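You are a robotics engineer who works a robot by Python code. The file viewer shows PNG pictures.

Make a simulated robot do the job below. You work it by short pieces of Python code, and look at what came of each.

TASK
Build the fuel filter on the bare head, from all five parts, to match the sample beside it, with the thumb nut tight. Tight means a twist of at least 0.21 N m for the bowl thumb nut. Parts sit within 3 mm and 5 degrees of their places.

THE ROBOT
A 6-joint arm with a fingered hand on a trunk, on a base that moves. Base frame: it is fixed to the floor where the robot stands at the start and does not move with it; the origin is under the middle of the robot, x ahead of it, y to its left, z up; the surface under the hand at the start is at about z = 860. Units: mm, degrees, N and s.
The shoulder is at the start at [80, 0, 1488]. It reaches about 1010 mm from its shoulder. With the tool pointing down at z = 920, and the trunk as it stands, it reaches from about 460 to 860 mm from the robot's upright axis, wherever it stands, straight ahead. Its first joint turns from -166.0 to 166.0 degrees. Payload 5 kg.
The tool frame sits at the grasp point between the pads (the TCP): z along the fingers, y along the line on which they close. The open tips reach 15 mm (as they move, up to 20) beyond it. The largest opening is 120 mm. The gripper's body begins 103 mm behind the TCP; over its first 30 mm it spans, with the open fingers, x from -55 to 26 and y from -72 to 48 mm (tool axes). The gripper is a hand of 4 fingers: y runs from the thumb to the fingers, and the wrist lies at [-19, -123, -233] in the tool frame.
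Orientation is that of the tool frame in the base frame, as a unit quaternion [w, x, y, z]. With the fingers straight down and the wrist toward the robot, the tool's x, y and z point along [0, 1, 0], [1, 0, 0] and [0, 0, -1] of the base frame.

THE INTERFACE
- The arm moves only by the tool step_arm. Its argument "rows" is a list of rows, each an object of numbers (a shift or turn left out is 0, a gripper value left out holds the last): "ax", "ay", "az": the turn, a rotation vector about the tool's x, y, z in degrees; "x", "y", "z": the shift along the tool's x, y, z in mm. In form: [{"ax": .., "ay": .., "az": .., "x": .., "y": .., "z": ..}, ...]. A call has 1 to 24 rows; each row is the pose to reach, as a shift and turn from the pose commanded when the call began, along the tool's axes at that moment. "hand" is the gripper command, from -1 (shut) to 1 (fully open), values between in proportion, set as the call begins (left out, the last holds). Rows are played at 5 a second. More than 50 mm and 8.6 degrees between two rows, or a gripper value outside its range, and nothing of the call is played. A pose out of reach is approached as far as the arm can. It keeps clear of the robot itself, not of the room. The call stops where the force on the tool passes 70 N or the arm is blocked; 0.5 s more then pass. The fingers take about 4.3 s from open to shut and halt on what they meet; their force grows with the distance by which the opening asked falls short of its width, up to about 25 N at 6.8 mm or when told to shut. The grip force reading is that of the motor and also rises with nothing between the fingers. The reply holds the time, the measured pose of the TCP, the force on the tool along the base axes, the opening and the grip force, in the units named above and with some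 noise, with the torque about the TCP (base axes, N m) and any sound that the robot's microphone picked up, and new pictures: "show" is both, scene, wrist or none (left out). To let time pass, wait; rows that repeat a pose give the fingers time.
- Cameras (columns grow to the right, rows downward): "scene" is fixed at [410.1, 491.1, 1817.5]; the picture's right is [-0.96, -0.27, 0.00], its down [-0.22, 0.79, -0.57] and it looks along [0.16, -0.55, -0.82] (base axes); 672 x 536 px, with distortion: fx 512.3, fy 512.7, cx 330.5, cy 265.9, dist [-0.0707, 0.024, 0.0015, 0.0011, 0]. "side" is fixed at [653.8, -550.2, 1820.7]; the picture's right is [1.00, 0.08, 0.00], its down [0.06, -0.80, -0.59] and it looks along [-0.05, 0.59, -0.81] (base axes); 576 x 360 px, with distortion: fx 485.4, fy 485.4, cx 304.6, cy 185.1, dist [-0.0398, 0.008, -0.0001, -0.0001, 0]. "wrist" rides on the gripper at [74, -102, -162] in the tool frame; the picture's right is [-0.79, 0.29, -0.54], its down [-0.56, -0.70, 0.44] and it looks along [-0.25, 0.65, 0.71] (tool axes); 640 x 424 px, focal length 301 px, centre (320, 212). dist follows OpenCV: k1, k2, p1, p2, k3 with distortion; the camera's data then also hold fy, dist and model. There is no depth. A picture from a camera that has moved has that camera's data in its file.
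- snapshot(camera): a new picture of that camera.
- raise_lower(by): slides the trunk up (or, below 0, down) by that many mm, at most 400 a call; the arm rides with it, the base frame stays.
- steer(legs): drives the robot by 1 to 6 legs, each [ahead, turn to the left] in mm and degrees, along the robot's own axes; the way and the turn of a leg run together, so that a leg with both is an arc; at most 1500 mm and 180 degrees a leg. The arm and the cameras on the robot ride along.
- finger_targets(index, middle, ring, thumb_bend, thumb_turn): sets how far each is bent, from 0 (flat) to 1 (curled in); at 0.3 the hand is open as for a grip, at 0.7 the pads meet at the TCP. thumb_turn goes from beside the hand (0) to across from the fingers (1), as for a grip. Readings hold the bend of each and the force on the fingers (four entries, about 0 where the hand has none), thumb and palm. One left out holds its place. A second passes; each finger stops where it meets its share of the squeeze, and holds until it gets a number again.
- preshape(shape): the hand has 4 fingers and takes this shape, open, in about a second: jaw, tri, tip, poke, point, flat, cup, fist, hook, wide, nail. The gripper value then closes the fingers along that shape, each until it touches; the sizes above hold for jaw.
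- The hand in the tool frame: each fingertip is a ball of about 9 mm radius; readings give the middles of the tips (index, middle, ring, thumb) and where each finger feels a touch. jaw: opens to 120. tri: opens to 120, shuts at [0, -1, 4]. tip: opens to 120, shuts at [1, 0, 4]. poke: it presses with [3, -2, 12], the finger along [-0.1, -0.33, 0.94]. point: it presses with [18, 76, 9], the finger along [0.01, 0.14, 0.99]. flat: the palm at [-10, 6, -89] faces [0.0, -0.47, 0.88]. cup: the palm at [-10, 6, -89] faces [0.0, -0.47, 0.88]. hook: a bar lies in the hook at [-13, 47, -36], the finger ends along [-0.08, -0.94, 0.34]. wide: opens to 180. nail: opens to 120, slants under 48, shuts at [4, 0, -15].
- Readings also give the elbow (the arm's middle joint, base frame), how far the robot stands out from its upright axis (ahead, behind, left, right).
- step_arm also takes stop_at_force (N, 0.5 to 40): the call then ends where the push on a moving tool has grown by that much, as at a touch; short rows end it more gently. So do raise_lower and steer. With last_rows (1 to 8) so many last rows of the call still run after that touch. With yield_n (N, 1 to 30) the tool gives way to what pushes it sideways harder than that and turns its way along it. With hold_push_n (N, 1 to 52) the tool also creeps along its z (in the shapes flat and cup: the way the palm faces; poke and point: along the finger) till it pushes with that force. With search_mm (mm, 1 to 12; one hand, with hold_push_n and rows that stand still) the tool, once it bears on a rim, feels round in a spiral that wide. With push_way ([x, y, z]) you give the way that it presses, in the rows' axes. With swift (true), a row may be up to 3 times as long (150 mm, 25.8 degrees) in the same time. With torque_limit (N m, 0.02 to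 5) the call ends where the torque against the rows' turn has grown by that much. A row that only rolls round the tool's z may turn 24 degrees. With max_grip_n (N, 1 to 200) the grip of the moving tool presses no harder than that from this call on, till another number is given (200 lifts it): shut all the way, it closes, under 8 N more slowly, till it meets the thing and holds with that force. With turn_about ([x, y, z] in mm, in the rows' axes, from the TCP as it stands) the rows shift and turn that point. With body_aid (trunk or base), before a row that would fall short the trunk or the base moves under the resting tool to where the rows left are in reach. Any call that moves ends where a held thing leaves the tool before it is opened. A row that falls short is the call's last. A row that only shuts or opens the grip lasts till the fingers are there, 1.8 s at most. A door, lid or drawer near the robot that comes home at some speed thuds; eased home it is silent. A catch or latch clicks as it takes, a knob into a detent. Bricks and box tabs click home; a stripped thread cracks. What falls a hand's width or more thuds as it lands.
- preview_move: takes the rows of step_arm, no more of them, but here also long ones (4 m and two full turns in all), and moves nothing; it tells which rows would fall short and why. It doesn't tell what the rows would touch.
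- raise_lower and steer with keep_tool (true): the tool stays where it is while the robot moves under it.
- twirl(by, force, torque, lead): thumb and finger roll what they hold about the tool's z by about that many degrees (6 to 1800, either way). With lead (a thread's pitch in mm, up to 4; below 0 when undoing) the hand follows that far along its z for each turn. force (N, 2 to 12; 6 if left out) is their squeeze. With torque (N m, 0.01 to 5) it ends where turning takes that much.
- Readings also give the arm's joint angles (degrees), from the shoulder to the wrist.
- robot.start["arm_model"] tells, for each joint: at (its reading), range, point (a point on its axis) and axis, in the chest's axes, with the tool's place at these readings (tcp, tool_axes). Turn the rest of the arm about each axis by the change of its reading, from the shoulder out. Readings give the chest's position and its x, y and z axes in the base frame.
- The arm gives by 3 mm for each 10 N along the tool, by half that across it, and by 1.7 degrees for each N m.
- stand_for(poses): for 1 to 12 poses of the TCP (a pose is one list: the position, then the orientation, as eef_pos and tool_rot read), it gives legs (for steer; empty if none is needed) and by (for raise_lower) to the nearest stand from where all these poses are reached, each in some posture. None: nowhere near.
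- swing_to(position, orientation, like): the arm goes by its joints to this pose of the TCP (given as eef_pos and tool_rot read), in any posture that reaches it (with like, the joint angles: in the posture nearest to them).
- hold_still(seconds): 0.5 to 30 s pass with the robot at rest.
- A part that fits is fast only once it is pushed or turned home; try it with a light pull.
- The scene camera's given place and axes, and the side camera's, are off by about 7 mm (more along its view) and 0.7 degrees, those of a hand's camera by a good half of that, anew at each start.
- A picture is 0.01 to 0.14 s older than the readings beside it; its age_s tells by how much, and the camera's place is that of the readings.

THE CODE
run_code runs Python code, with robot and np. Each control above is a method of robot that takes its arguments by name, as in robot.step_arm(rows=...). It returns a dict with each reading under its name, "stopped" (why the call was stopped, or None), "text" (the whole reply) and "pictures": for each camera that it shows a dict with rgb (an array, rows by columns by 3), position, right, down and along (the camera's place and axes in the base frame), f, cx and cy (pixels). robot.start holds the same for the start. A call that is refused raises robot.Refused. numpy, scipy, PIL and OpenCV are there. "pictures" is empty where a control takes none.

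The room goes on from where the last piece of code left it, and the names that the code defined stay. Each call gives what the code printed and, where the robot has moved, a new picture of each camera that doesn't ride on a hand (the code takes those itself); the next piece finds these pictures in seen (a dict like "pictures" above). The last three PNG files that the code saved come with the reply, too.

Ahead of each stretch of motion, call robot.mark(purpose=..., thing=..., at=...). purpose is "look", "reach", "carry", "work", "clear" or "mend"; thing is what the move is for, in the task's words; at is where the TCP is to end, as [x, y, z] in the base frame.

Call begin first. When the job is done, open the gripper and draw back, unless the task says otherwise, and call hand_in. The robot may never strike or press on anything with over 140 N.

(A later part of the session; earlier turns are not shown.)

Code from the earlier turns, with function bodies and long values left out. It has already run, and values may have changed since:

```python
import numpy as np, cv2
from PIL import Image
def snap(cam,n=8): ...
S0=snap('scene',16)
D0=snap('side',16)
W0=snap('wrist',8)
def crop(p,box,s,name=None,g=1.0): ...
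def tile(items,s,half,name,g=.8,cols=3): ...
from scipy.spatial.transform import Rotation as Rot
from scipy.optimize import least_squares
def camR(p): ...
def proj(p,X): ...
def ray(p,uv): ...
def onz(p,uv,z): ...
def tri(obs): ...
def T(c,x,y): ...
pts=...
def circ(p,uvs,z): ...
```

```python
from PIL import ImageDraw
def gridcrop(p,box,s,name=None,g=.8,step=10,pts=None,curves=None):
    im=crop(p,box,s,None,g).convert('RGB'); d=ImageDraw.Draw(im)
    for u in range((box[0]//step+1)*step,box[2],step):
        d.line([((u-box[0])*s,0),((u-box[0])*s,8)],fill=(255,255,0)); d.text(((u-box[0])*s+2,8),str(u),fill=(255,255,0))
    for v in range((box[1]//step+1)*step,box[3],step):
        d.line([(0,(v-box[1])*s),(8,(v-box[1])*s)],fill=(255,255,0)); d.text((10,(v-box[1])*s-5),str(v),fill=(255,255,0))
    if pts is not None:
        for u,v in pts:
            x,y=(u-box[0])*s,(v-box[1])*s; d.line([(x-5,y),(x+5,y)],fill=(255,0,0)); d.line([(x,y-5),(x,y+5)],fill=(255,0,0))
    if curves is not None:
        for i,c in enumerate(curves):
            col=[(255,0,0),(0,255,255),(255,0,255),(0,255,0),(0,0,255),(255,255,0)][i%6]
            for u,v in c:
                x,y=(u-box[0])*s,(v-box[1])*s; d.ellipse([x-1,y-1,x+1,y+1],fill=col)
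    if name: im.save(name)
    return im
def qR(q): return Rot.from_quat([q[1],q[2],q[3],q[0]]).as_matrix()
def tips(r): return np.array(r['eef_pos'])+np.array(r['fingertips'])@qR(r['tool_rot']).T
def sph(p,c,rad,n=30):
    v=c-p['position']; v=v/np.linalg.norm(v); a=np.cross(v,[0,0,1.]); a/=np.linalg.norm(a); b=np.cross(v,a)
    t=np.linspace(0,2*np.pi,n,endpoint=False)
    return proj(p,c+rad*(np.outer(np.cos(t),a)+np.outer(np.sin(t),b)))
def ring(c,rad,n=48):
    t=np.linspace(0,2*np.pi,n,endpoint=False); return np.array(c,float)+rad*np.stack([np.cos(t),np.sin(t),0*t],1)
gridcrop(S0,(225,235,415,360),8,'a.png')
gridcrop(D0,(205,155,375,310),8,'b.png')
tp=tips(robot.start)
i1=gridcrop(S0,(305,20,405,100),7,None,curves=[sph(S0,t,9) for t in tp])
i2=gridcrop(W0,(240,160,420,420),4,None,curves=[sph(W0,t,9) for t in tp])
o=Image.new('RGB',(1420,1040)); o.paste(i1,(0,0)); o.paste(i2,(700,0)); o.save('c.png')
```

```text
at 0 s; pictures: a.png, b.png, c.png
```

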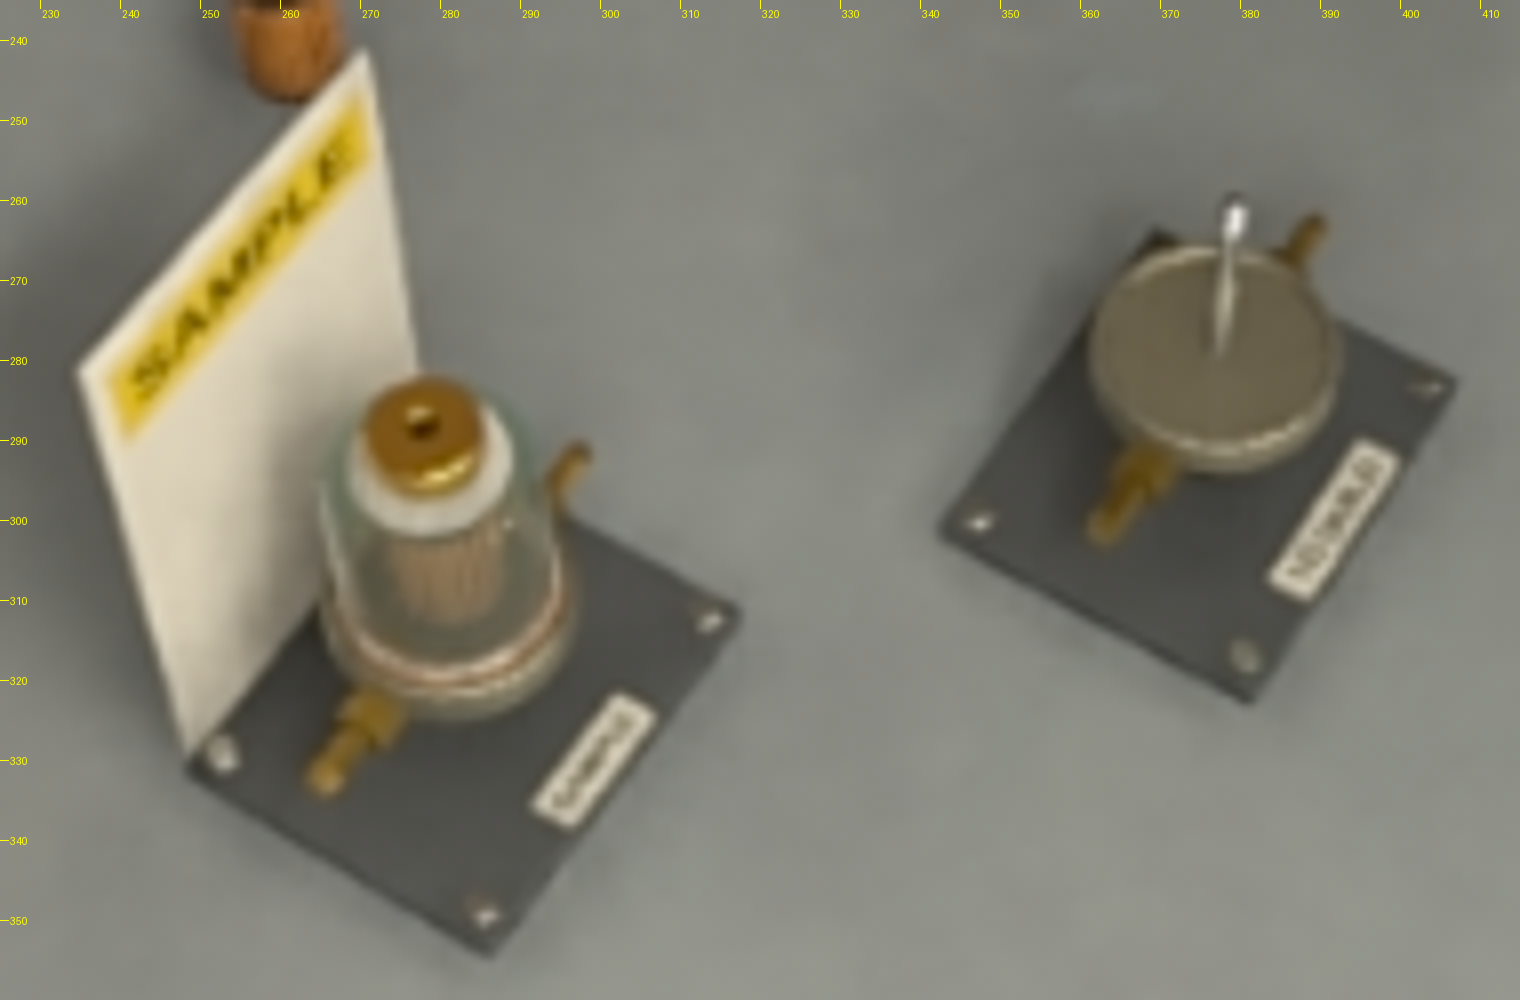

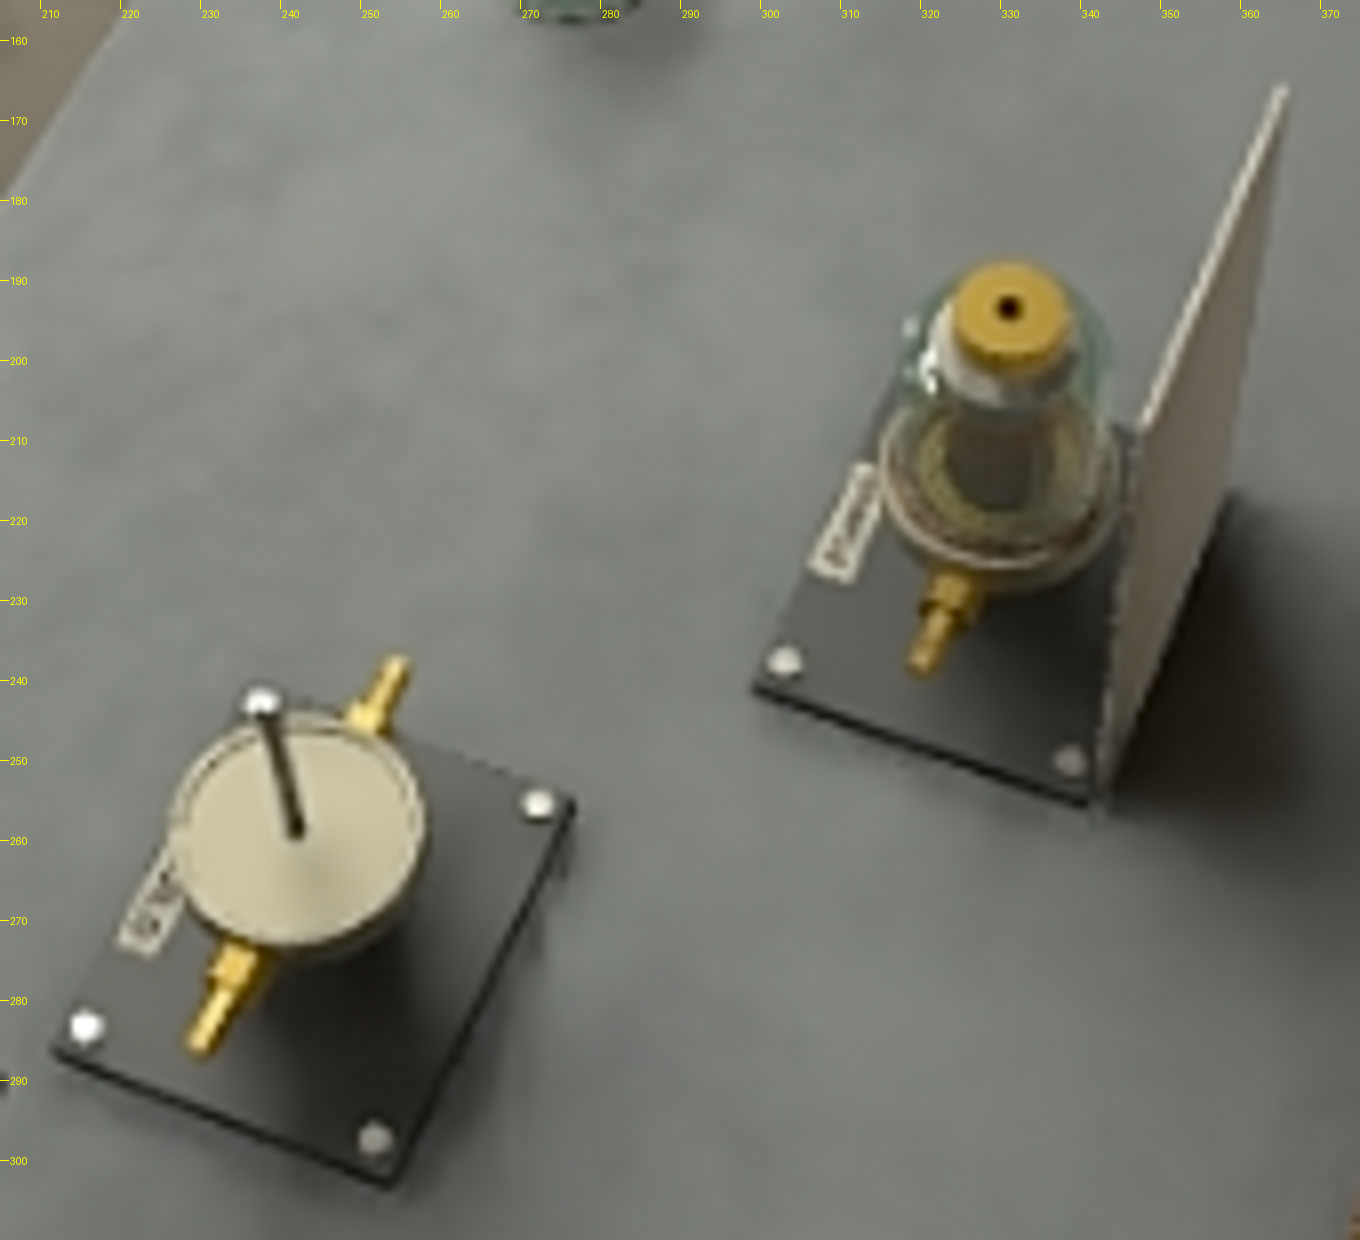

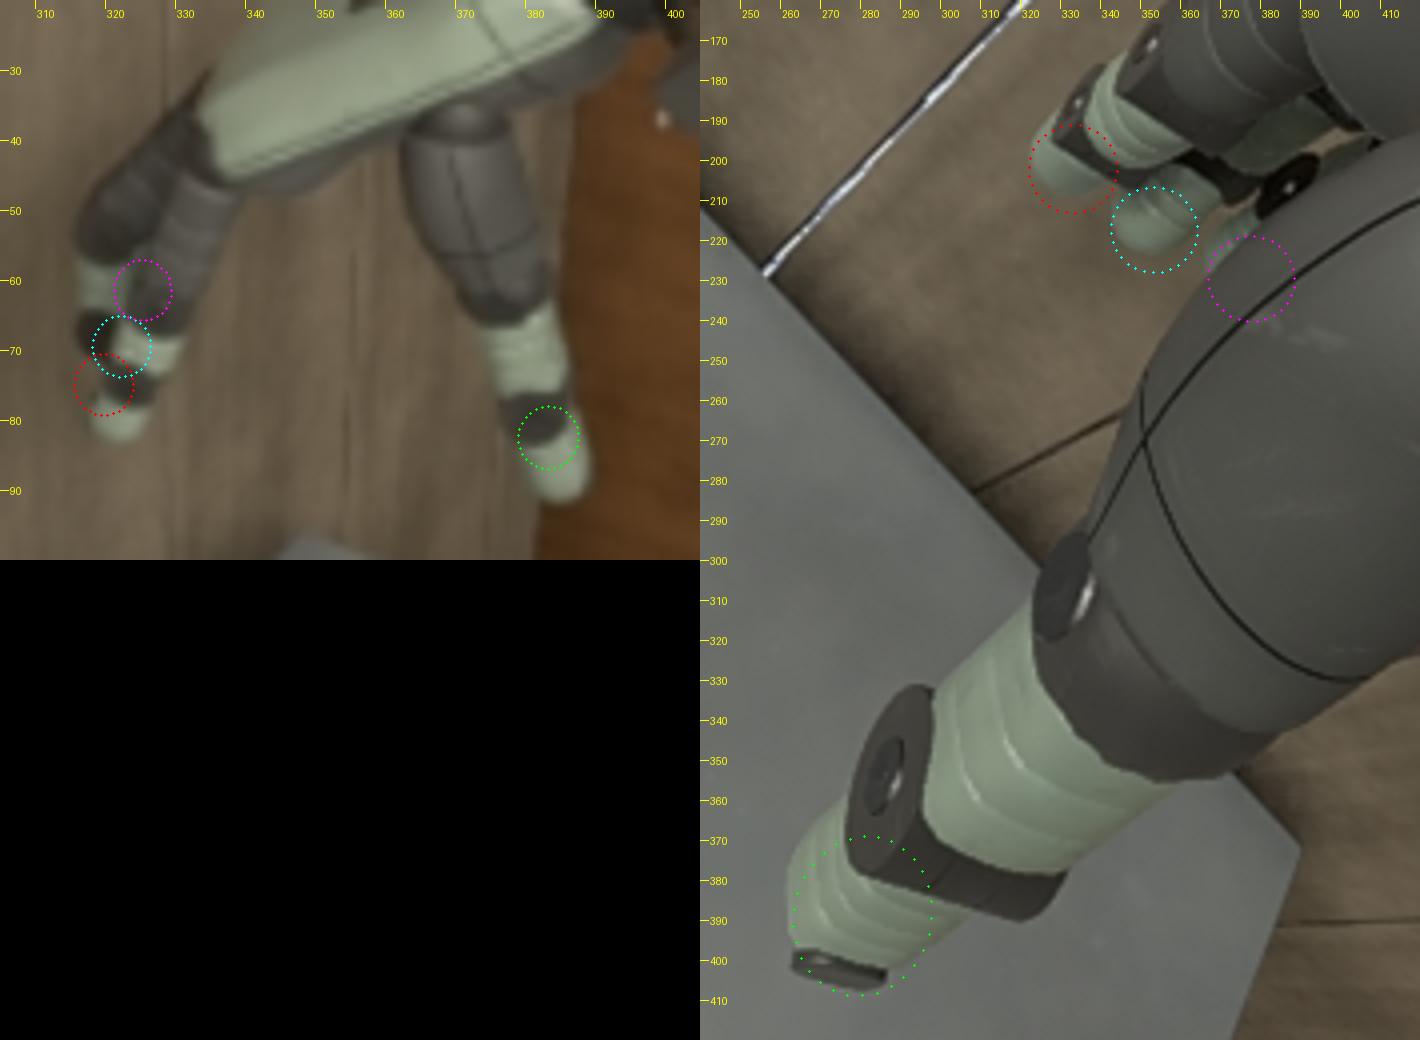

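```python
def adj(p,d,Rt=None):
    q=dict(p); w=np.radians(d[3:6]); t=np.array(d[:3])
    if Rt is not None: w=Rt@w; t=Rt@t
    M=camR(p)@Rot.from_rotvec(w).as_matrix().T
    q['right'],q['down'],q['along']=M; q['position']=np.array(p['position'])+t; return q
W0['Rt']=qR(robot.start['tool_rot']); W0['tcp']=np.array(robot.start['eef_pos'])
views={'S':S0,'D':D0,'W0':W0}
obs=[]
for k,(a,b) in pts.items():
    if k=='studtop': continue
    obs+= [('S',k,a,.4),('D',k,b,.4)]
for k,a,b in [('signL',(234.75,281.25),(365.25,165.9)),('signR',(270.5,240.9),(347.6,209)),('sb--',(313.5,312.25),(303.1,237.6)),
  ('b++',(347.4,300),(272.25,255.4)),('b--',(403.1,283.1),(215.75,283.25)),('b-+',(380.5,317.1),(237.6,242.6))]:
    obs+= [('S',k,a,.4),('D',k,b,.4)]
obs+=[('S','tc+-',(349,96.5),1),('W0','tc+-',(390.5,372),1),('W0','eltop',(70+428/14,120+312/14),.5),
 ('S','idx0',(321.9,78.6),.8),('S','th0',(384.8,87.3),.8),('W0','idx0',(332,199.5),2),('W0','th0',(279.5,387),2.5)]
known={'idx0':(tp[0],np.array([1,1,1.])),'th0':(tp[3],np.array([1,1,1.])),
 'tc+-':(np.array([0,0,860.]),np.array([1e6,1e6,3])),'screen':(np.array([0,0,861.]),np.array([1e6,1e6,3])),'gasket':(np.array([0,0,863.]),np.array([1e6,1e6,3]))}
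extra=[lambda X:[(X['b++'][2]-X['b--'][2])/.3,(X['b++'][2]-X['b-+'][2])/.3,(X['b++'][2]-X['sb--'][2])/.3]]
def cam(n,d=None):
    d=CD if d is None else d
    p=views[n] if isinstance(n,str) else n
    if 'Rt' in p: return adj(p,d[12:18],p['Rt'])
    return adj(p,d[0:6]) if p['rgb'].shape[1]==672 else adj(p,d[6:12])
def BA(show=True):
    global CD,XP
    names=sorted({o[1] for o in obs})
    x0=[]
    for k in names:
        ob=[(cam(o[0]),o[2]) for o in obs if o[1]==k]
        x0.append(tri(ob)[0] if len(ob)>1 else (known[k][0] if known[k][1][0]<1e3 else onz(*ob[0],known[k][0][2])))
    sig=np.array([4,4,6,.45,.45,.45]*2+[2.5,2.5,2.5,.25,.25,.25])
    def f(x):
        d=x[:18]; X=dict(zip(names,x[18:].reshape(-1,3))); C={n:cam(n,d) for n in {o[0] for o in obs}}
        r=[(proj(C[v],X[k])[0]-uv)/s for v,k,uv,s in obs]
        r+=[(X[k]-m)/s for k,(m,s) in known.items() if k in X]+[np.array(e(X)) for e in extra]+[d/sig]
        return np.concatenate(r)
    s=least_squares(f,np.r_[CD,np.ravel(x0)],loss='soft_l1',f_scale=2)
    CD=s.x[:18]; XP=dict(zip(names,s.x[18:].reshape(-1,3)))
    sd=np.sqrt(np.diag(np.linalg.inv(s.jac.T@s.jac)))
    if show:
        print(CD.reshape(3,6)); print('sd',sd[:18])
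        for i,k in enumerate(names): print(k,XP[k],sd[18+3*i:21+3*i])
        r=s.fun[:2*len(obs)].reshape(-1,2)
        print('rms',np.sqrt((r**2).mean()),[(o[0],o[1],np.round(e*o[3],1)) for o,e in zip(obs,r) if np.abs(e).max()>2])
CD=np.zeros(18); BA()
S=cam('S');D=cam('D')
for nm,uv in [('tc++',(52,404)),('tc--',(541,178)),('front',(347,535))]: print(nm,onz(S,uv,860))
print(onz(D,(270,81),860),onz(D,(484,138),860))
print('shelf',tri([(S,(138,167)),(D,(565,50))]))
g=(175,371)
print('gasket out',circ(S,[T(g,*q) for q in [(87,260),(250,101),(379,220),(215,381),(130,150),(340,320)]],862.5),'in',circ(S,[T(g,*q) for q in [(128,260),(250,147),(333,220),(215,338)]],862.5))
g=(177,320);print('screen',circ(S,[T(g,*q) for q in [(621,255),(735,152),(820,230),(705,332)]],861))
g=(319,436);print('bowl base',circ(S,[T(g,*q) for q in [(88,770),(407,770),(250,925),(130,870),(370,870)]],861),'cap',circ(S,[T(g,*q) for q in [(127,672),(359,672),(242,556),(242,790)]],XP['bowltop'][2]))
g=(260,459);print('nut',circ(S,[T(g,*q) for q in [(640,720),(808,720),(725,634),(725,803)]],XP['nuttop'][2]))
g=(242,259);print('head',circ(D,[T(g,*q) for q in [(1040,725),(1362,705),(1215,570),(1190,862)]],XP['studbase'][2]+3))
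g=(383,307);print('el',circ(D,[T(g,*q) for q in [(1134,196),(1288,200),(1208,126),(1215,268)]],XP['eltop'][2]))
```

```text
[[-0.75  2.    6.41 -0.11 -0.41  0.  ]
 [ 0.94  0.58 -6.37 -0.62  0.18  0.49]
 [-1.34  0.07  1.18  0.06 -0.08  0.18]]
sd [3.32 3.68 4.84 0.21 0.2  0.19 3.01 3.5  4.24 0.23 0.2  0.23 1.44 1.4  1.81 0.21 0.21 0.22]
b++ [537.64 -71.07 872.46] [2.06 2.33 2.18]
b-+ [458.47 -47.79 872.55] [2.15 2.48 2.2 ]
b-- [ 428.92 -146.3   872.46] [2.04 2.37 2.2 ]
bowltop [510.09 232.73 919.91] [2.66 2.94 2.6 ]
eltop [ 773.68 -173.64  909.27] [1.96 1.94 2.  ]
gasket [832.62 181.39 864.21] [2.95 2.85 2.09]
hubtop [878.12  71.28 874.59] [2.77 2.6  2.26]
idx0 [ 692.84 -423.05 1159.64] [0.91 0.91 0.93]
nuttop [602.78 297.61 877.16] [2.94 3.14 2.74]
samplenut [655.32  14.7  998.68] [2.05 2.23 1.98]
sb-- [599.85 -21.77 872.44] [2.18 2.35 2.18]
screen [879.02  71.57 862.28] [2.78 2.61 2.02]
signL [ 719.75   51.5  1050.47] [2.14 2.26 1.95]
signR [ 688.4   -53.38 1050.2 ] [1.87 2.05 1.9 ]
studbase [ 483.26 -109.59  920.71] [1.93 2.26 2.31]
tc+- [ 718.15 -774.29  860.03] [2.84 4.6  2.94]
th0 [ 555.83 -431.91 1160.46] [0.87 0.91 0.97]
rms 0.3409496219224715 []
tc++ [1040.81  312.78  860.  ]
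tc-- [ 141.4  -578.43  860.  ]
front [420.76 373.57 860.  ]
[459.07 486.08 860.  ] [1043.04  320.28  860.  ]
shelf (array([ 912.13,   29.38, 1325.15]), [array([-60.05,  -2.62, -46.51]), array([60.05,  2.62, 46.51])])
gasket out [833.73 179.95  30.28] in [833.65 180.76  20.77]
screen [879.63  70.63  21.79]
bowl base [510.55 231.64  29.76] cap [509.87 232.59  20.66]
nut [602.54 297.52  15.08]
head [ 483.87 -109.51   32.96]
el [ 773.81 -173.85   14.86]
at 0 s; pictures: none, as the robot has not moved
```

```python
print('shelf',tri([(S,(138,167)),(D,(435,27))]),tri([(S,(42,119)),(D,(571,52))]))
AM=robot.start['arm_model']; JI=[0,1,3,4,5,6]
def fk(q):
    R=np.eye(3); t=np.zeros(3); P=[]
    for i in range(7):
        p=np.array(AM['point'][i]); P.append(R@p+t)
        if i==2: continue
        a=np.array(AM['axis'][i]); a=a/np.linalg.norm(a)
        Ri=Rot.from_rotvec(a*np.radians(q[i]-AM['at'][i])).as_matrix()
        t=t+R@(p-Ri@p); R=R@Ri
    return R@np.array(AM['tcp'])+t, R@np.array(AM['tool_axes']).T, P
R0=np.array([[0,1,0],[1,0,0],[0,0,-1.]])
def Ry(psi): return Rot.from_euler('z',psi,degrees=True).as_matrix()@R0
def Rq(R):
    q=Rot.from_matrix(R).as_quat(); return [q[3],q[0],q[1],q[2]]
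def ik(p,R,cz=1487.6,q0=None):
    c=np.array([-.6,-1.2,cz]); lo=np.array(AM['range'])[JI,0]; hi=np.array(AM['range'])[JI,1]
    def full(x):
        q=np.zeros(7); q[JI]=x; return q
    def f(x):
        a,b,_=fk(full(x)); return np.r_[a+c-p,200*Rot.from_matrix(b@R.T).as_rotvec()]
    s=least_squares(f,[0,40,70,0,-70,0] if q0 is None else np.array(q0)[JI],bounds=(lo,hi))
    q=full(s.x); P=fk(q)[2]
    return q,np.linalg.norm(s.fun),P[3]+c,P[5]+c
for nm,p,psis,czs in [('gasket',(833,181,862),(0,-15,15),(1488,1400,1340)),('screen',(879,71,865),(-20,-30,-40),(1380,1340,1300)),('el',(774,-174,895),(0,15),(1488,1420)),
 ('headlow',(483,-110,920),(-40,-15,0,20),(1488,1400,1340)),('headhigh',(483,-110,1060),(-40,-15,0,20),(1488,1400,1340)),('bowl',(510,232,900),(0,25),(1488,)),('nut',(603,298,868),(0,25),(1488,))]:
    for cz in czs:
        for psi in psis:
            q,e,el,wr=ik(np.array(p,float),Ry(psi),cz); print(nm,cz,psi,np.round(q[JI]),round(e,1),np.round(el),np.round(wr))
print(robot.stand_for(poses=[[833,181,862]+Rq(Ry(0)),[483,-110,1020]+Rq(Ry(0)),[483,-110,920]+Rq(Ry(0))]))
print(robot.stand_for(poses=[[879,71,862]+Rq(Ry(-35)),[483,-110,1020]+Rq(Ry(0)),[483,-110,920]+Rq(Ry(0))]))
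```

```text
shelf (array([ 794.07,   90.22, 1353.5 ]), [array([-1.85, -0.42, -1.15]), array([1.85, 0.42, 1.15])]) (array([ 982.59,   39.15, 1359.08]), [array([-3.7 , -0.78, -3.74]), array([3.7 , 0.78, 3.74])])
gasket 1488 0 [-14.  53.  12. -18. -29.  27.] 8.1 [ 417.   86. 1274.] [ 700.  158. 1096.]
gasket 1488 -15 [-17.  53.  12. -33. -35.  54.] 13.5 [ 413.  101. 1275.] [ 692.  186. 1097.]
gasket 1488 15 [-12.  53.  12.   4. -27.  -6.] 9.4 [ 421.   70. 1275.] [ 707.  129. 1096.]
gasket 1400 0 [-14.  44.  46. -11. -54.  18.] 0.0 [ 381.   77. 1135.] [ 710.  162. 1095.]
gasket 1400 -15 [-17.  46.  41. -22. -57.  39.] 0.0 [ 386.   94. 1147.] [ 709.  194. 1095.]
gasket 1400 15 [-12.  45.  45.   3. -52.  -4.] 0.0 [ 387.   62. 1138.] [ 719.  130. 1095.]
gasket 1340 0 [-14.  44.  56. -10. -64.  16.] 0.0 [ 379.   76. 1073.] [ 710.  162. 1095.]
gasket 1340 -15 [-17.  46.  53. -20. -67.  35.] 0.0 [ 383.   93. 1082.] [ 709.  194. 1095.]
gasket 1340 15 [-12.  44.  56.   2. -63.  -4.] 0.0 [ 385.   62. 1075.] [ 719.  130. 1095.]
screen 1380 -20 [ -8.  53.  32. -21. -53.  36.] 0.0 [ 425.   48. 1167.] [ 757.   95. 1098.]
screen 1380 -30 [-10.  58.  21. -29. -53.  52.] 0.0 [ 440.   61. 1198.] [ 763.  116. 1098.]
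screen 1380 -40 [-11.  63.  12. -35. -53.  67.] 6.7 [ 451.   71. 1227.] [ 763.  131. 1098.]
screen 1340 -20 [ -8.  51.  42. -19. -61.  32.] 0.0 [ 419.   47. 1117.] [ 757.   95. 1098.]
screen 1340 -30 [-10.  54.  36. -26. -63.  46.] 0.0 [ 427.   58. 1134.] [ 763.  116. 1098.]
screen 1340 -40 [-11.  60.  24. -32. -63.  60.] 0.0 [ 444.   71. 1170.] [ 772.  135. 1098.]
screen 1300 -20 [ -8.  52.  48. -18. -67.  30.] 0.0 [ 419.   47. 1077.] [ 757.   95. 1098.]
screen 1300 -30 [-10.  54.  44. -24. -69.  43.] 0.0 [ 426.   58. 1091.] [ 763.  116. 1098.]
screen 1300 -40 [-11.  58.  36. -30. -71.  55.] 0.0 [ 437.   69. 1115.] [ 772.  135. 1098.]
el 1488 0 [ 19.  35.  53.  14. -54. -23.] 0.0 [ 330.  -85. 1176.] [ 651. -193. 1128.]
el 1488 15 [ 21.  39.  46.  25. -56. -45.] 0.0 [ 348. -104. 1197.] [ 660. -225. 1128.]
el 1420 0 [ 19.  34.  66.  12. -65. -20.] 0.0 [ 328.  -85. 1106.] [ 651. -193. 1128.]
el 1420 15 [ 21.  38.  60.  23. -68. -39.] 0.0 [ 341. -102. 1122.] [ 660. -225. 1128.]
headlow 1488 -40 [  9. -10. 119. -19. -77.  30.] 0.0 [  46.    4. 1081.] [ 376.  -46. 1153.]
headlow 1488 -15 [ 19. -11. 119.   2. -72.  -4.] 0.0 [  43.   11. 1081.] [ 359.  -97. 1153.]
headlow 1488 0 [ 25.  -9. 118.  15. -75. -24.] 0.0 [  56.   10. 1080.] [ 360. -129. 1153.]
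headlow 1488 20 [ 30.  -5. 114.  28. -84. -47.] 0.0 [  84.   -4. 1079.] [ 374. -170. 1153.]
headlow 1400 -40 [  9.  -6. 130. -18. -92.  25.] 0.0 [ 78.  -1. 991.] [ 376.  -46. 1153.]
headlow 1400 -15 [ 19.  -6. 131.   2. -88.  -3.] 0.0 [ 74.   1. 991.] [ 359.  -97. 1153.]
headlow 1400 0 [ 25.  -4. 129.  15. -90. -20.] 0.0 [ 86.  -4. 991.] [ 360. -129. 1153.]
headlow 1400 20 [ 30.  -0. 125.  28. -98. -40.] 0.0 [112. -20. 993.] [ 374. -170. 1153.]
headlow 1340 -40 [   9.   -0.  137.  -19. -103.   22.] 0.0 [117.  -7. 933.] [ 376.  -46. 1153.]
headlow 1340 -15 [  19.   -1.  137.    2. -100.   -3.] 0.0 [112. -12. 933.] [ 359.  -97. 1153.]
headlow 1340 0 [  25.    1.  135.   15. -102.  -17.] 0.0 [121. -20. 934.] [ 360. -129. 1153.]
headlow 1340 20 [  30.    5.  130.   29. -107.  -34.] 0.0 [143. -38. 938.] [ 374. -170. 1153.]
headhigh 1488 -40 [   9.   -1.  136.  -19. -102.   22.] 0.0 [ 111.   -6. 1080.] [ 376.  -46. 1293.]
headhigh 1488 -15 [ 19.  -1. 136.   2. -98.  -3.] 0.0 [ 106.  -10. 1080.] [ 359.  -97. 1293.]
headhigh 1488 0 [  25.    0.  135.   15. -100.  -17.] 0.0 [ 116.  -18. 1081.] [ 360. -129. 1293.]
headhigh 1488 20 [  30.    4.  130.   29. -106.  -35.] 0.0 [ 139.  -35. 1085.] [ 374. -170. 1293.]
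headhigh 1400 -40 [   8.    8.  143.  -21. -115.   16.] 9.4 [ 175.  -15. 1003.] [ 369.  -44. 1283.]
headhigh 1400 -15 [  19.    9.  144.    3. -115.   -2.] 3.7 [ 177.  -35. 1004.] [ 356.  -96. 1289.]
headhigh 1400 0 [  25.   10.  142.   17. -115.  -13.] 5.9 [ 178.  -47. 1006.] [ 355. -129. 1287.]
headhigh 1400 20 [  31.   11.  137.   33. -115.  -27.] 15.5 [ 180.  -61. 1008.] [ 361. -169. 1278.]
headhigh 1340 -40 [   7.   11.  147.  -25. -115.   14.] 39.1 [197. -14. 949.] [ 357.  -33. 1250.]
headhigh 1340 -15 [  20.   12.  147.    5. -115.   -1.] 35.5 [196. -44. 950.] [ 343.  -98. 1254.]
headhigh 1340 0 [  27.   12.  147.   20. -115.  -10.] 35.5 [191. -57. 951.] [ 332. -128. 1254.]
headhigh 1340 20 [  33.   14.  142.   38. -115.  -22.] 42.3 [195. -77. 955.] [ 340. -172. 1249.]
bowl 1488 0 [-35.  -0. 106. -21. -75.  35.] 0.0 [ 109.   20. 1081.] [ 387.  213. 1133.]
bowl 1488 25 [-27.  -2. 107.  -1. -68.   2.] 0.0 [ 104.   11. 1080.] [ 407.  162. 1133.]
nut 1488 0 [-35.  16.  80. -22. -66.  39.] 0.0 [ 200.   83. 1106.] [ 480.  279. 1101.]
nut 1488 25 [-29.  14.  82.  -3. -59.   4.] 0.0 [ 200.   65. 1103.] [ 500.  228. 1101.]
{'stopped': None, 'text': 'legs: [[0.0, 18.4], [237.2, 0.0], [0.0, -18.4]]\nby: 0.0', 'legs': [[0.0, 18.4], [237.2, 0.0], [0.0, -18.4]], 'by': 0.0, 'pictures': {}}
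{'stopped': None, 'text': 'legs: [[0.0, 18.4], [237.2, 0.0], [0.0, -18.4]]\nby: 0.0', 'legs': [[0.0, 18.4], [237.2, 0.0], [0.0, -18.4]], 'by': 0.0, 'pictures': {}}
at 0 s; pictures: scene, side
```

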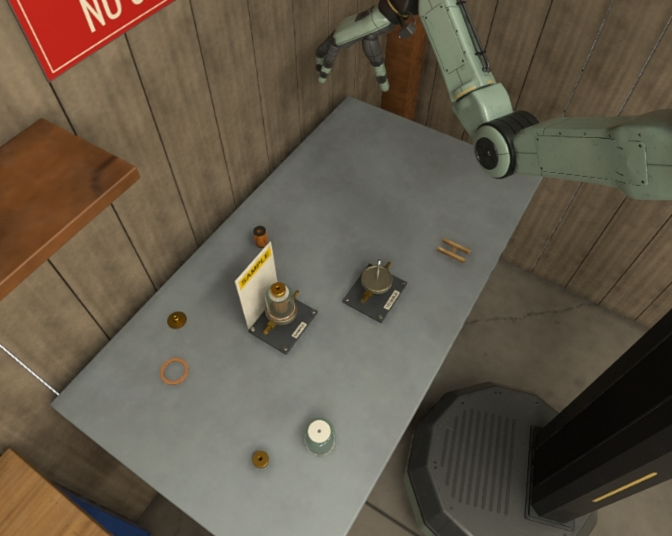

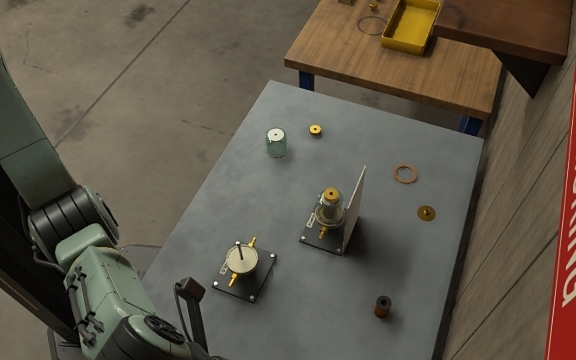

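```python
from scipy.interpolate import CubicSpline, PchipInterpolator
last=robot.start
def rep(r,full=False):
    global last; last=r
    R=qR(r['tool_rot']); psi=np.degrees(np.arctan2(R[1,1],R[0,1]))
    if full: print(r['text'])
    else:
        print('t',r['time_s'],'pos',r['eef_pos'],'psi %.1f'%psi,'lean',np.degrees(R[:2,2]),'F',r['force'],'Tq',r['torque'],'w',r['grip_width'],'gf',r['gripper_force'],'ff',r['finger forces'],'tips',r['fingertips'][0],r['fingertips'][3],'cz',r['chest position'][2],'stop',r['stopped'])
        ex={k:v for k,v in r.items() if k not in robot.start}
        if ex: print('   ',ex)
    return r
def path_rows(way,vmax=42,nmin=3,start=None,ease=True,amax=7.5):
    p0=np.array(last['eef_pos'],float) if start is None else np.array(start[0],float); Ra=qR(last['tool_rot']) if start is None else start[1]
    Ps=[p0]+[np.array(w[0],float) for w in way]
    Vs=[np.zeros(3)]+[Rot.from_matrix(Ra.T@(Ry(w[1]) if np.isscalar(w[1]) else w[1])).as_rotvec(degrees=True) if w[1] is not None else np.zeros(3) for w in way]
    Y=np.c_[Ps,Vs]; wgt=vmax/amax
    def dl(Y): 
        d=np.diff(Y,axis=0); return np.maximum(np.maximum(np.linalg.norm(d[:,:3],axis=1),wgt*np.linalg.norm(d[:,3:],axis=1)),1e-6)
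    s=np.r_[0,np.cumsum(dl(Y))]; sp=PchipInterpolator(s,Y); u=np.linspace(0,s[-1],400); a=np.r_[0,np.cumsum(dl(sp(u)))]
    n=nmin
    while True:
        v=np.ones(n)
        if ease:
            for i,e in enumerate([.4,.75]):
                if i<n: v[i]=min(v[i],e); v[-1-i]=min(v[-1-i],e)
        if a[-1]*v.max()/v.sum()<=vmax: break
        n+=1
    Z=sp(np.interp(np.cumsum(v)/v.sum()*a[-1],a,u))
    rows=[dict(zip(['x','y','z','ax','ay','az'],map(float,np.r_[Ra.T@(z[:3]-p0),z[3:]]))) for z in Z]
    return rows,Z
def go(way,vmax=42,nmin=3,start=None,ease=True,tail=0,**kw):
    rows,Z=path_rows(way,vmax,nmin,start,ease); rows+= [rows[-1]]*tail
    assert len(rows)<=24,len(rows)
    return rep(robot.step_arm(rows=rows,**kw))
def wsnap(n=8):
    ims=[];ps=[];Ms=[]
    for i in range(n):
        p=robot.snapshot(camera='wrist')['pictures']['wrist']; ims.append(p['rgb'].astype(np.float32)); ps.append(p['position']); Ms.append([p['right'],p['down'],p['along']])
    p=dict(p); p['avg']=np.mean(ims,0); p['rgb']=np.clip(p['avg']+.5,0,255).astype(np.uint8)
    p['position']=np.mean(ps,0); p['psd']=np.std(ps,0); p['right'],p['down'],p['along']=np.mean(Ms,0)
    p['Rt']=qR(last['tool_rot']); p['tcp']=np.array(last['eef_pos']); p['r']=last
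    return p
w=wsnap(); print(w['psd'],w['position'])
o,v=ray(D,(539,97)); n=np.array([.958,-.285,0]); print('bracket foot',o+v*((np.array([982,39,0])-o)@n)/(v@n))
way=[((610,-90,1100),-8)]
print(robot.preview_move(rows=path_rows(way)[0])['text'])
robot.mark(purpose='reach',thing='gasket',at=[833,181,865])
rep(robot.preshape(shape='nail'),True)
r=go(way,hand=0.5)
print(r['fingertips'])
W1=wsnap(12); views['W1']=W1; S1=snap('scene'); D1=snap('side')
gridcrop(W1,(0,0,640,424),2,'a.png',step=50)
u,v=proj(cam(W1),[655,15,945])[0].astype(int)
gridcrop(W1,(u-70,v-70,u+70,v+70),8,'b.png',.7)
```

```text
[0. 0. 0.] [ 523.4 -356.5 1325.5]
bracket foot [ 991.63   71.39 1243.4 ]
every row is in reach
fingertips at the last pose, as now bent (base frame): [[679.0, -91.0, 1097.0], [677.0, -113.0, 1096.0], [674.0, -135.0, 1101.0], [542.0, -80.0, 1099.0]]
time_s: 0.9
eef_pos: [624.6, -431.6, 1163.4]
tool_rot: [0.0, 0.707, 0.707, -0.001]
force: [-0.3, 0.2, 0.1]
torque: [0.0, 0.0, 0.03]
grip_width: 116.0
gripper_force: 0.0
shape: nail
bend: [0.32, 0.9, 0.94, 0.3, 0.97]
finger forces: [0.0, 0.1, 0.0, 0.0, 0.0, 0.2]
fingertips: [[-0.3, 64.6, 4.2], [-11.6, -4.6, -50.1], [-33.2, -8.4, -62.9], [-0.3, -69.7, 2.9]]
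joint angles: [46.9, 45.6, 0.0, 79.9, 26.3, -97.3, -36.8]
elbow: [298.7, -234.5, 1229.0]
trunk travel left (down, up): [-767.0, 73.0]
robot x, y, heading: [0.4, 1.7, -0.2]
stands out: [701.0, 296.0, 338.0, 505.0]
chest position: [-0.7, -1.3, 1487.6]
chest axes: [[1.0, 0.0, 0.0], [0.0, 1.0, 0.0002], [0.0, -0.0002, 1.0]]
t 3.4 pos [610.8, -88.8, 1100.2] psi -8.0 lean [0.17 0.15] F [0.2, -0.2, -0.3] Tq [-0.01, -0.01, 0.0] w 86.2 gf 0.0 ff [0.1, 0.0, 0.1, 0.0, 0.0, 0.0] tips [0.2, 53.7, 3.9] [0.1, -55.5, 3.8] cz 1487.6 stop None
    {"joints allow a turn about the tool's z of": [60.0, -60.0]}
[[0.2, 53.7, 3.9], [-12.3, -4.1, -56.0], [-33.4, -9.0, -65.5], [0.1, -55.5, 3.8]]
at 3 s; pictures: scene, side, a.png, b.png
```

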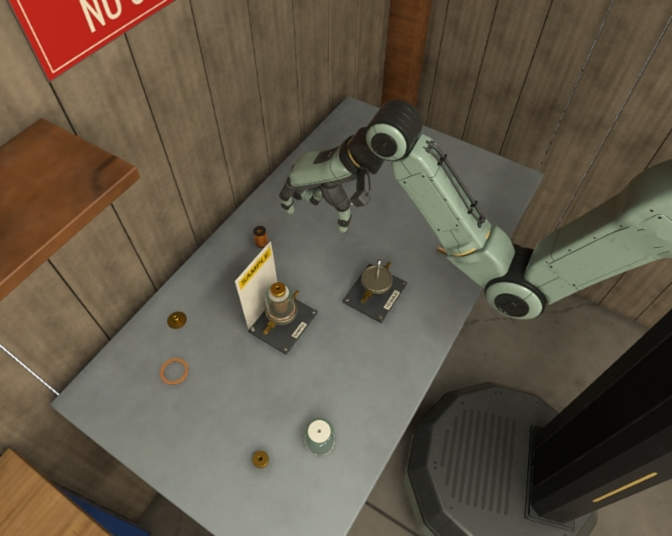

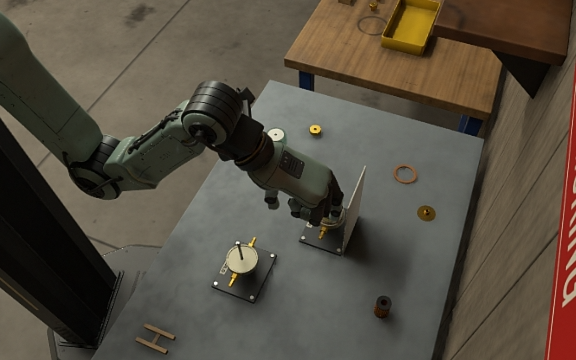

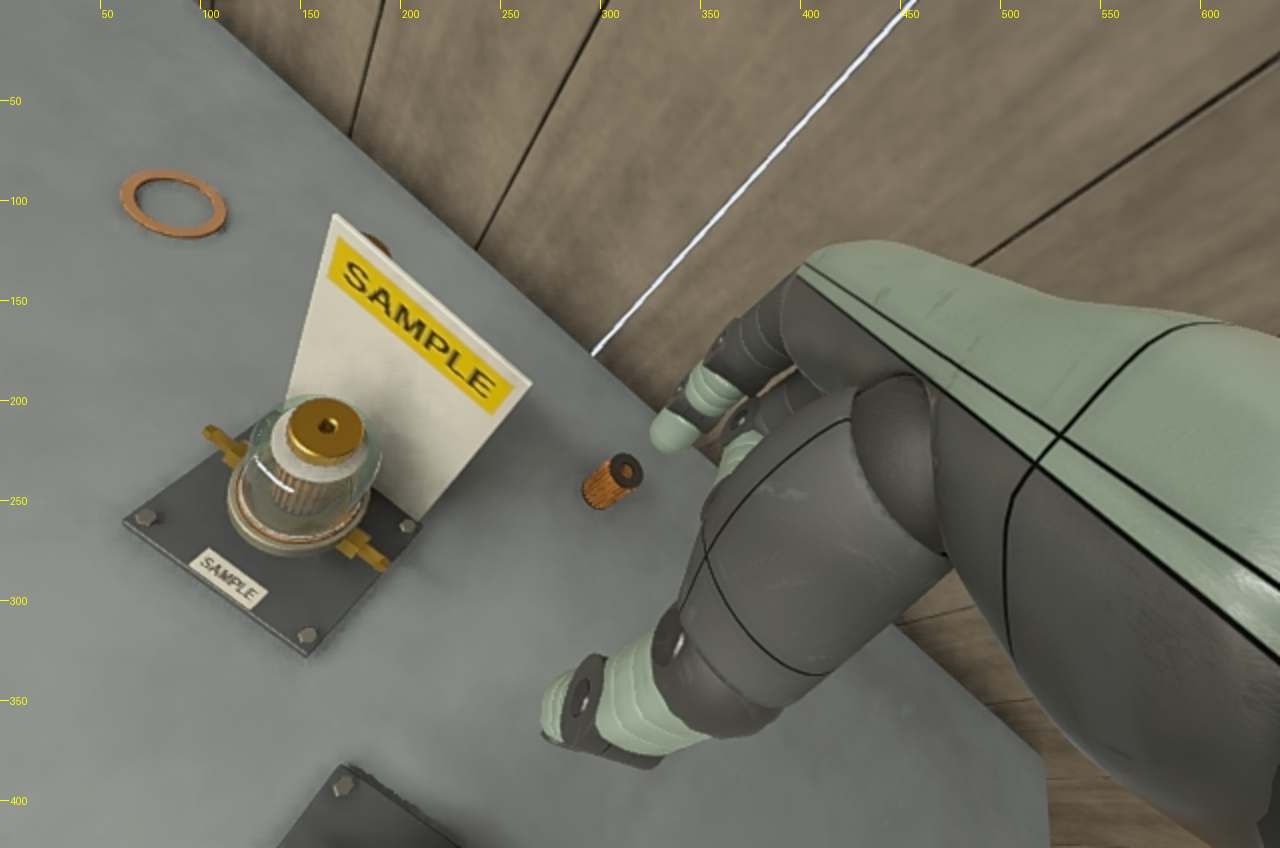

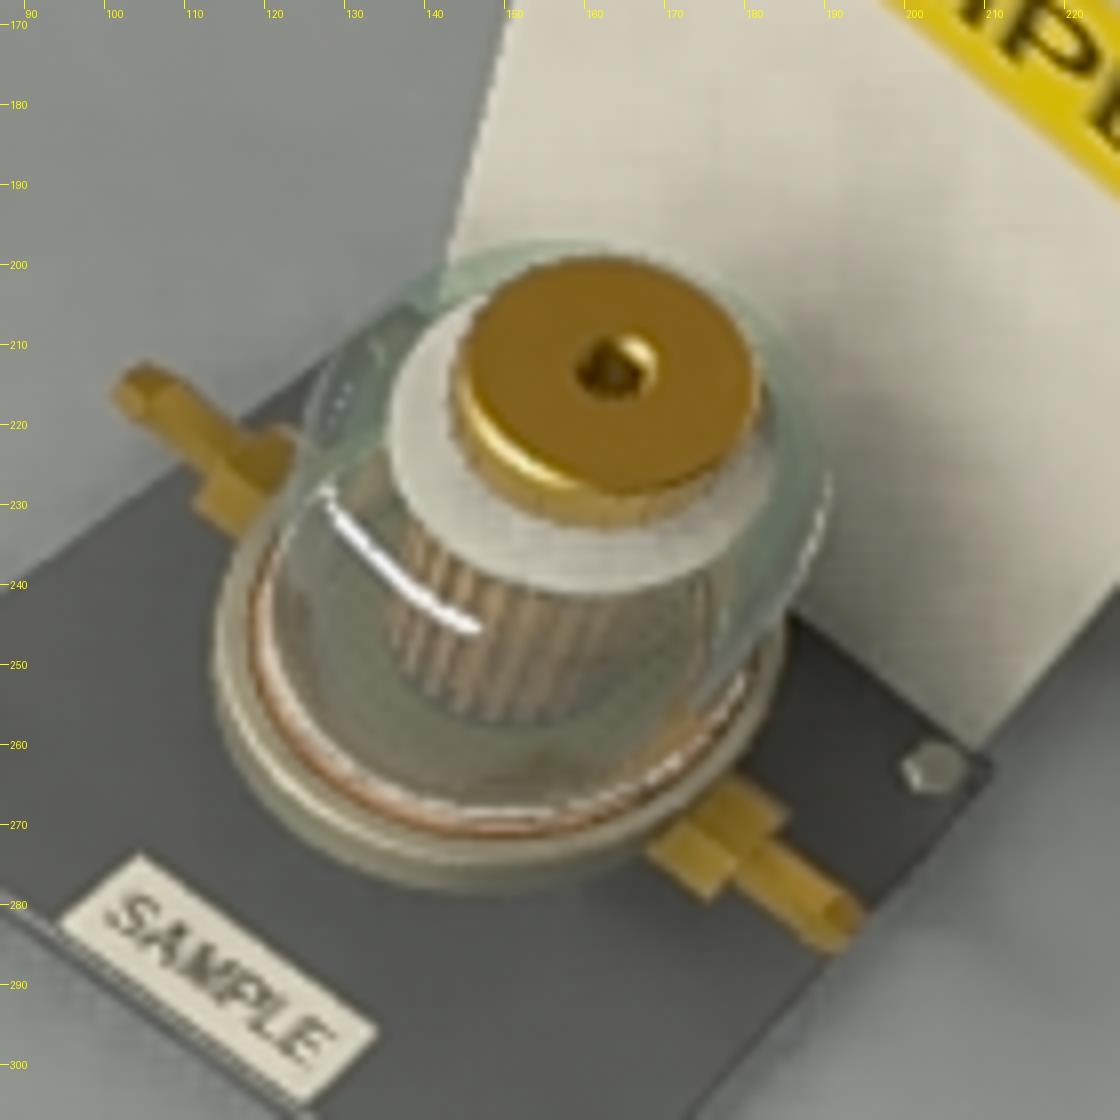

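```python
from scipy.ndimage import map_coordinates, gaussian_filter
def samp(p,uv):
    a=p['avg']; uv=np.asarray(uv); return np.stack([map_coordinates(a[...,c],[uv[...,1]-.5,uv[...,0]-.5],order=3,mode='nearest') for c in range(3)],-1)
def rect(p,c,half,s=10,g=.8,gain=1,stretch=False):
    t=(np.arange(2*half*s)+.5)/s-half
    XX,YY=np.meshgrid(t,-t); X=np.stack([c[0]+XX,c[1]+YY,0*XX+c[2]],-1)
    a=samp(p,proj(p,X.reshape(-1,3))).reshape(len(t),len(t),3)
    a=255*(np.clip(a*gain,0,255)/255)**g
    if stretch:
        m=a.mean(-1,keepdims=True); a=(m-m.mean())*2+128+(a-m)*4
    return Image.fromarray(np.clip(a,0,255).astype(np.uint8))
def hcat(ims,name):
    o=Image.new('RGB',(sum(i.width for i in ims),max(i.height for i in ims))); x=0
    for i in ims: o.paste(i,(x,0)); x+=i.width
    if name: o.save(name)
    return o
def edges(p,c,r,angs=None,win=2.5,minmag=4,Rm=None,lum=False):
    t=np.radians(np.arange(0,360,6) if angs is None else np.asarray(angs,float)); e=np.stack([np.cos(t),np.sin(t),0*t],1); tg=np.stack([-np.sin(t),np.cos(t),0*t],1)
    if Rm is not None: e=e@Rm.T; tg=tg@Rm.T
    X=np.array(c)+r*e; u=proj(p,X); tt=proj(p,X+.1*tg)-u; n=np.stack([tt[:,1],-tt[:,0]],1); n/=np.linalg.norm(n,axis=1)[:,None]
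    s=np.arange(-win,win+.01,.1); pr=samp(p,u[:,None]+s[None,:,None]*n[:,None])
    if lum: pr=(pr@np.array([.299,.587,.114]))[...,None]*1.7
    g=np.linalg.norm(np.gradient(gaussian_filter(pr,(0,3,0),mode='nearest'),axis=1),axis=2)*10
    k=g.argmax(1); ok=(k>2)&(k<len(s)-3)&(g.max(1)>minmag)
    return (u+s[k][:,None]*n)[ok]
def onzs(p,uvs,z): return np.array([onz(p,uv,z) for uv in uvs])
def feat_tiles(n,keys,name,half=12,s=14,cols=4):
    p=cam(n); ims=[]
    for k in keys:
        uv=proj(p,XP[k] if isinstance(k,str) else k)[0]; u,v=np.round(uv).astype(int); print(k,uv,(u-half,v-half))
        ims.append(gridcrop(p,(u-half,v-half,u+half,v+half),s,None,.7,5,pts=[uv]))
    w=ims[0].width; o=Image.new('RGB',(w*cols,w*((len(ims)+cols-1)//cols)))
    for i,im in enumerate(ims): o.paste(im,((i%cols)*w,(i//cols)*w))
    o.save(name)
feat_tiles('W1',['signL','signR','sb--','b++','eltop','samplenut','tc+-'],'a.png')
p=cam('W1')
hcat([rect(p,[833,181,863],36),rect(D,[833,181,863],36)],'b.png')
hcat([rect(p,[655,15,921],36,stretch=True),rect(D,[655,15,921],36,stretch=True),rect(S,[655,15,921],36,stretch=True)],'c.png')
```

```text
signL [172.   107.88] (np.int64(160), np.int64(96))
signR [271.09 194.3 ] (np.int64(259), np.int64(182))
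sb-- [155.81 318.14] (np.int64(144), np.int64(306))
b++ [173.55 393.45] (np.int64(162), np.int64(381))
eltop [315.78 234.99] (np.int64(304), np.int64(223))
samplenut [167.66 213.93] (np.int64(156), np.int64(202))
tc+- [523.01 379.38] (np.int64(511), np.int64(367))
at 3 s; pictures: a.png, b.png
```

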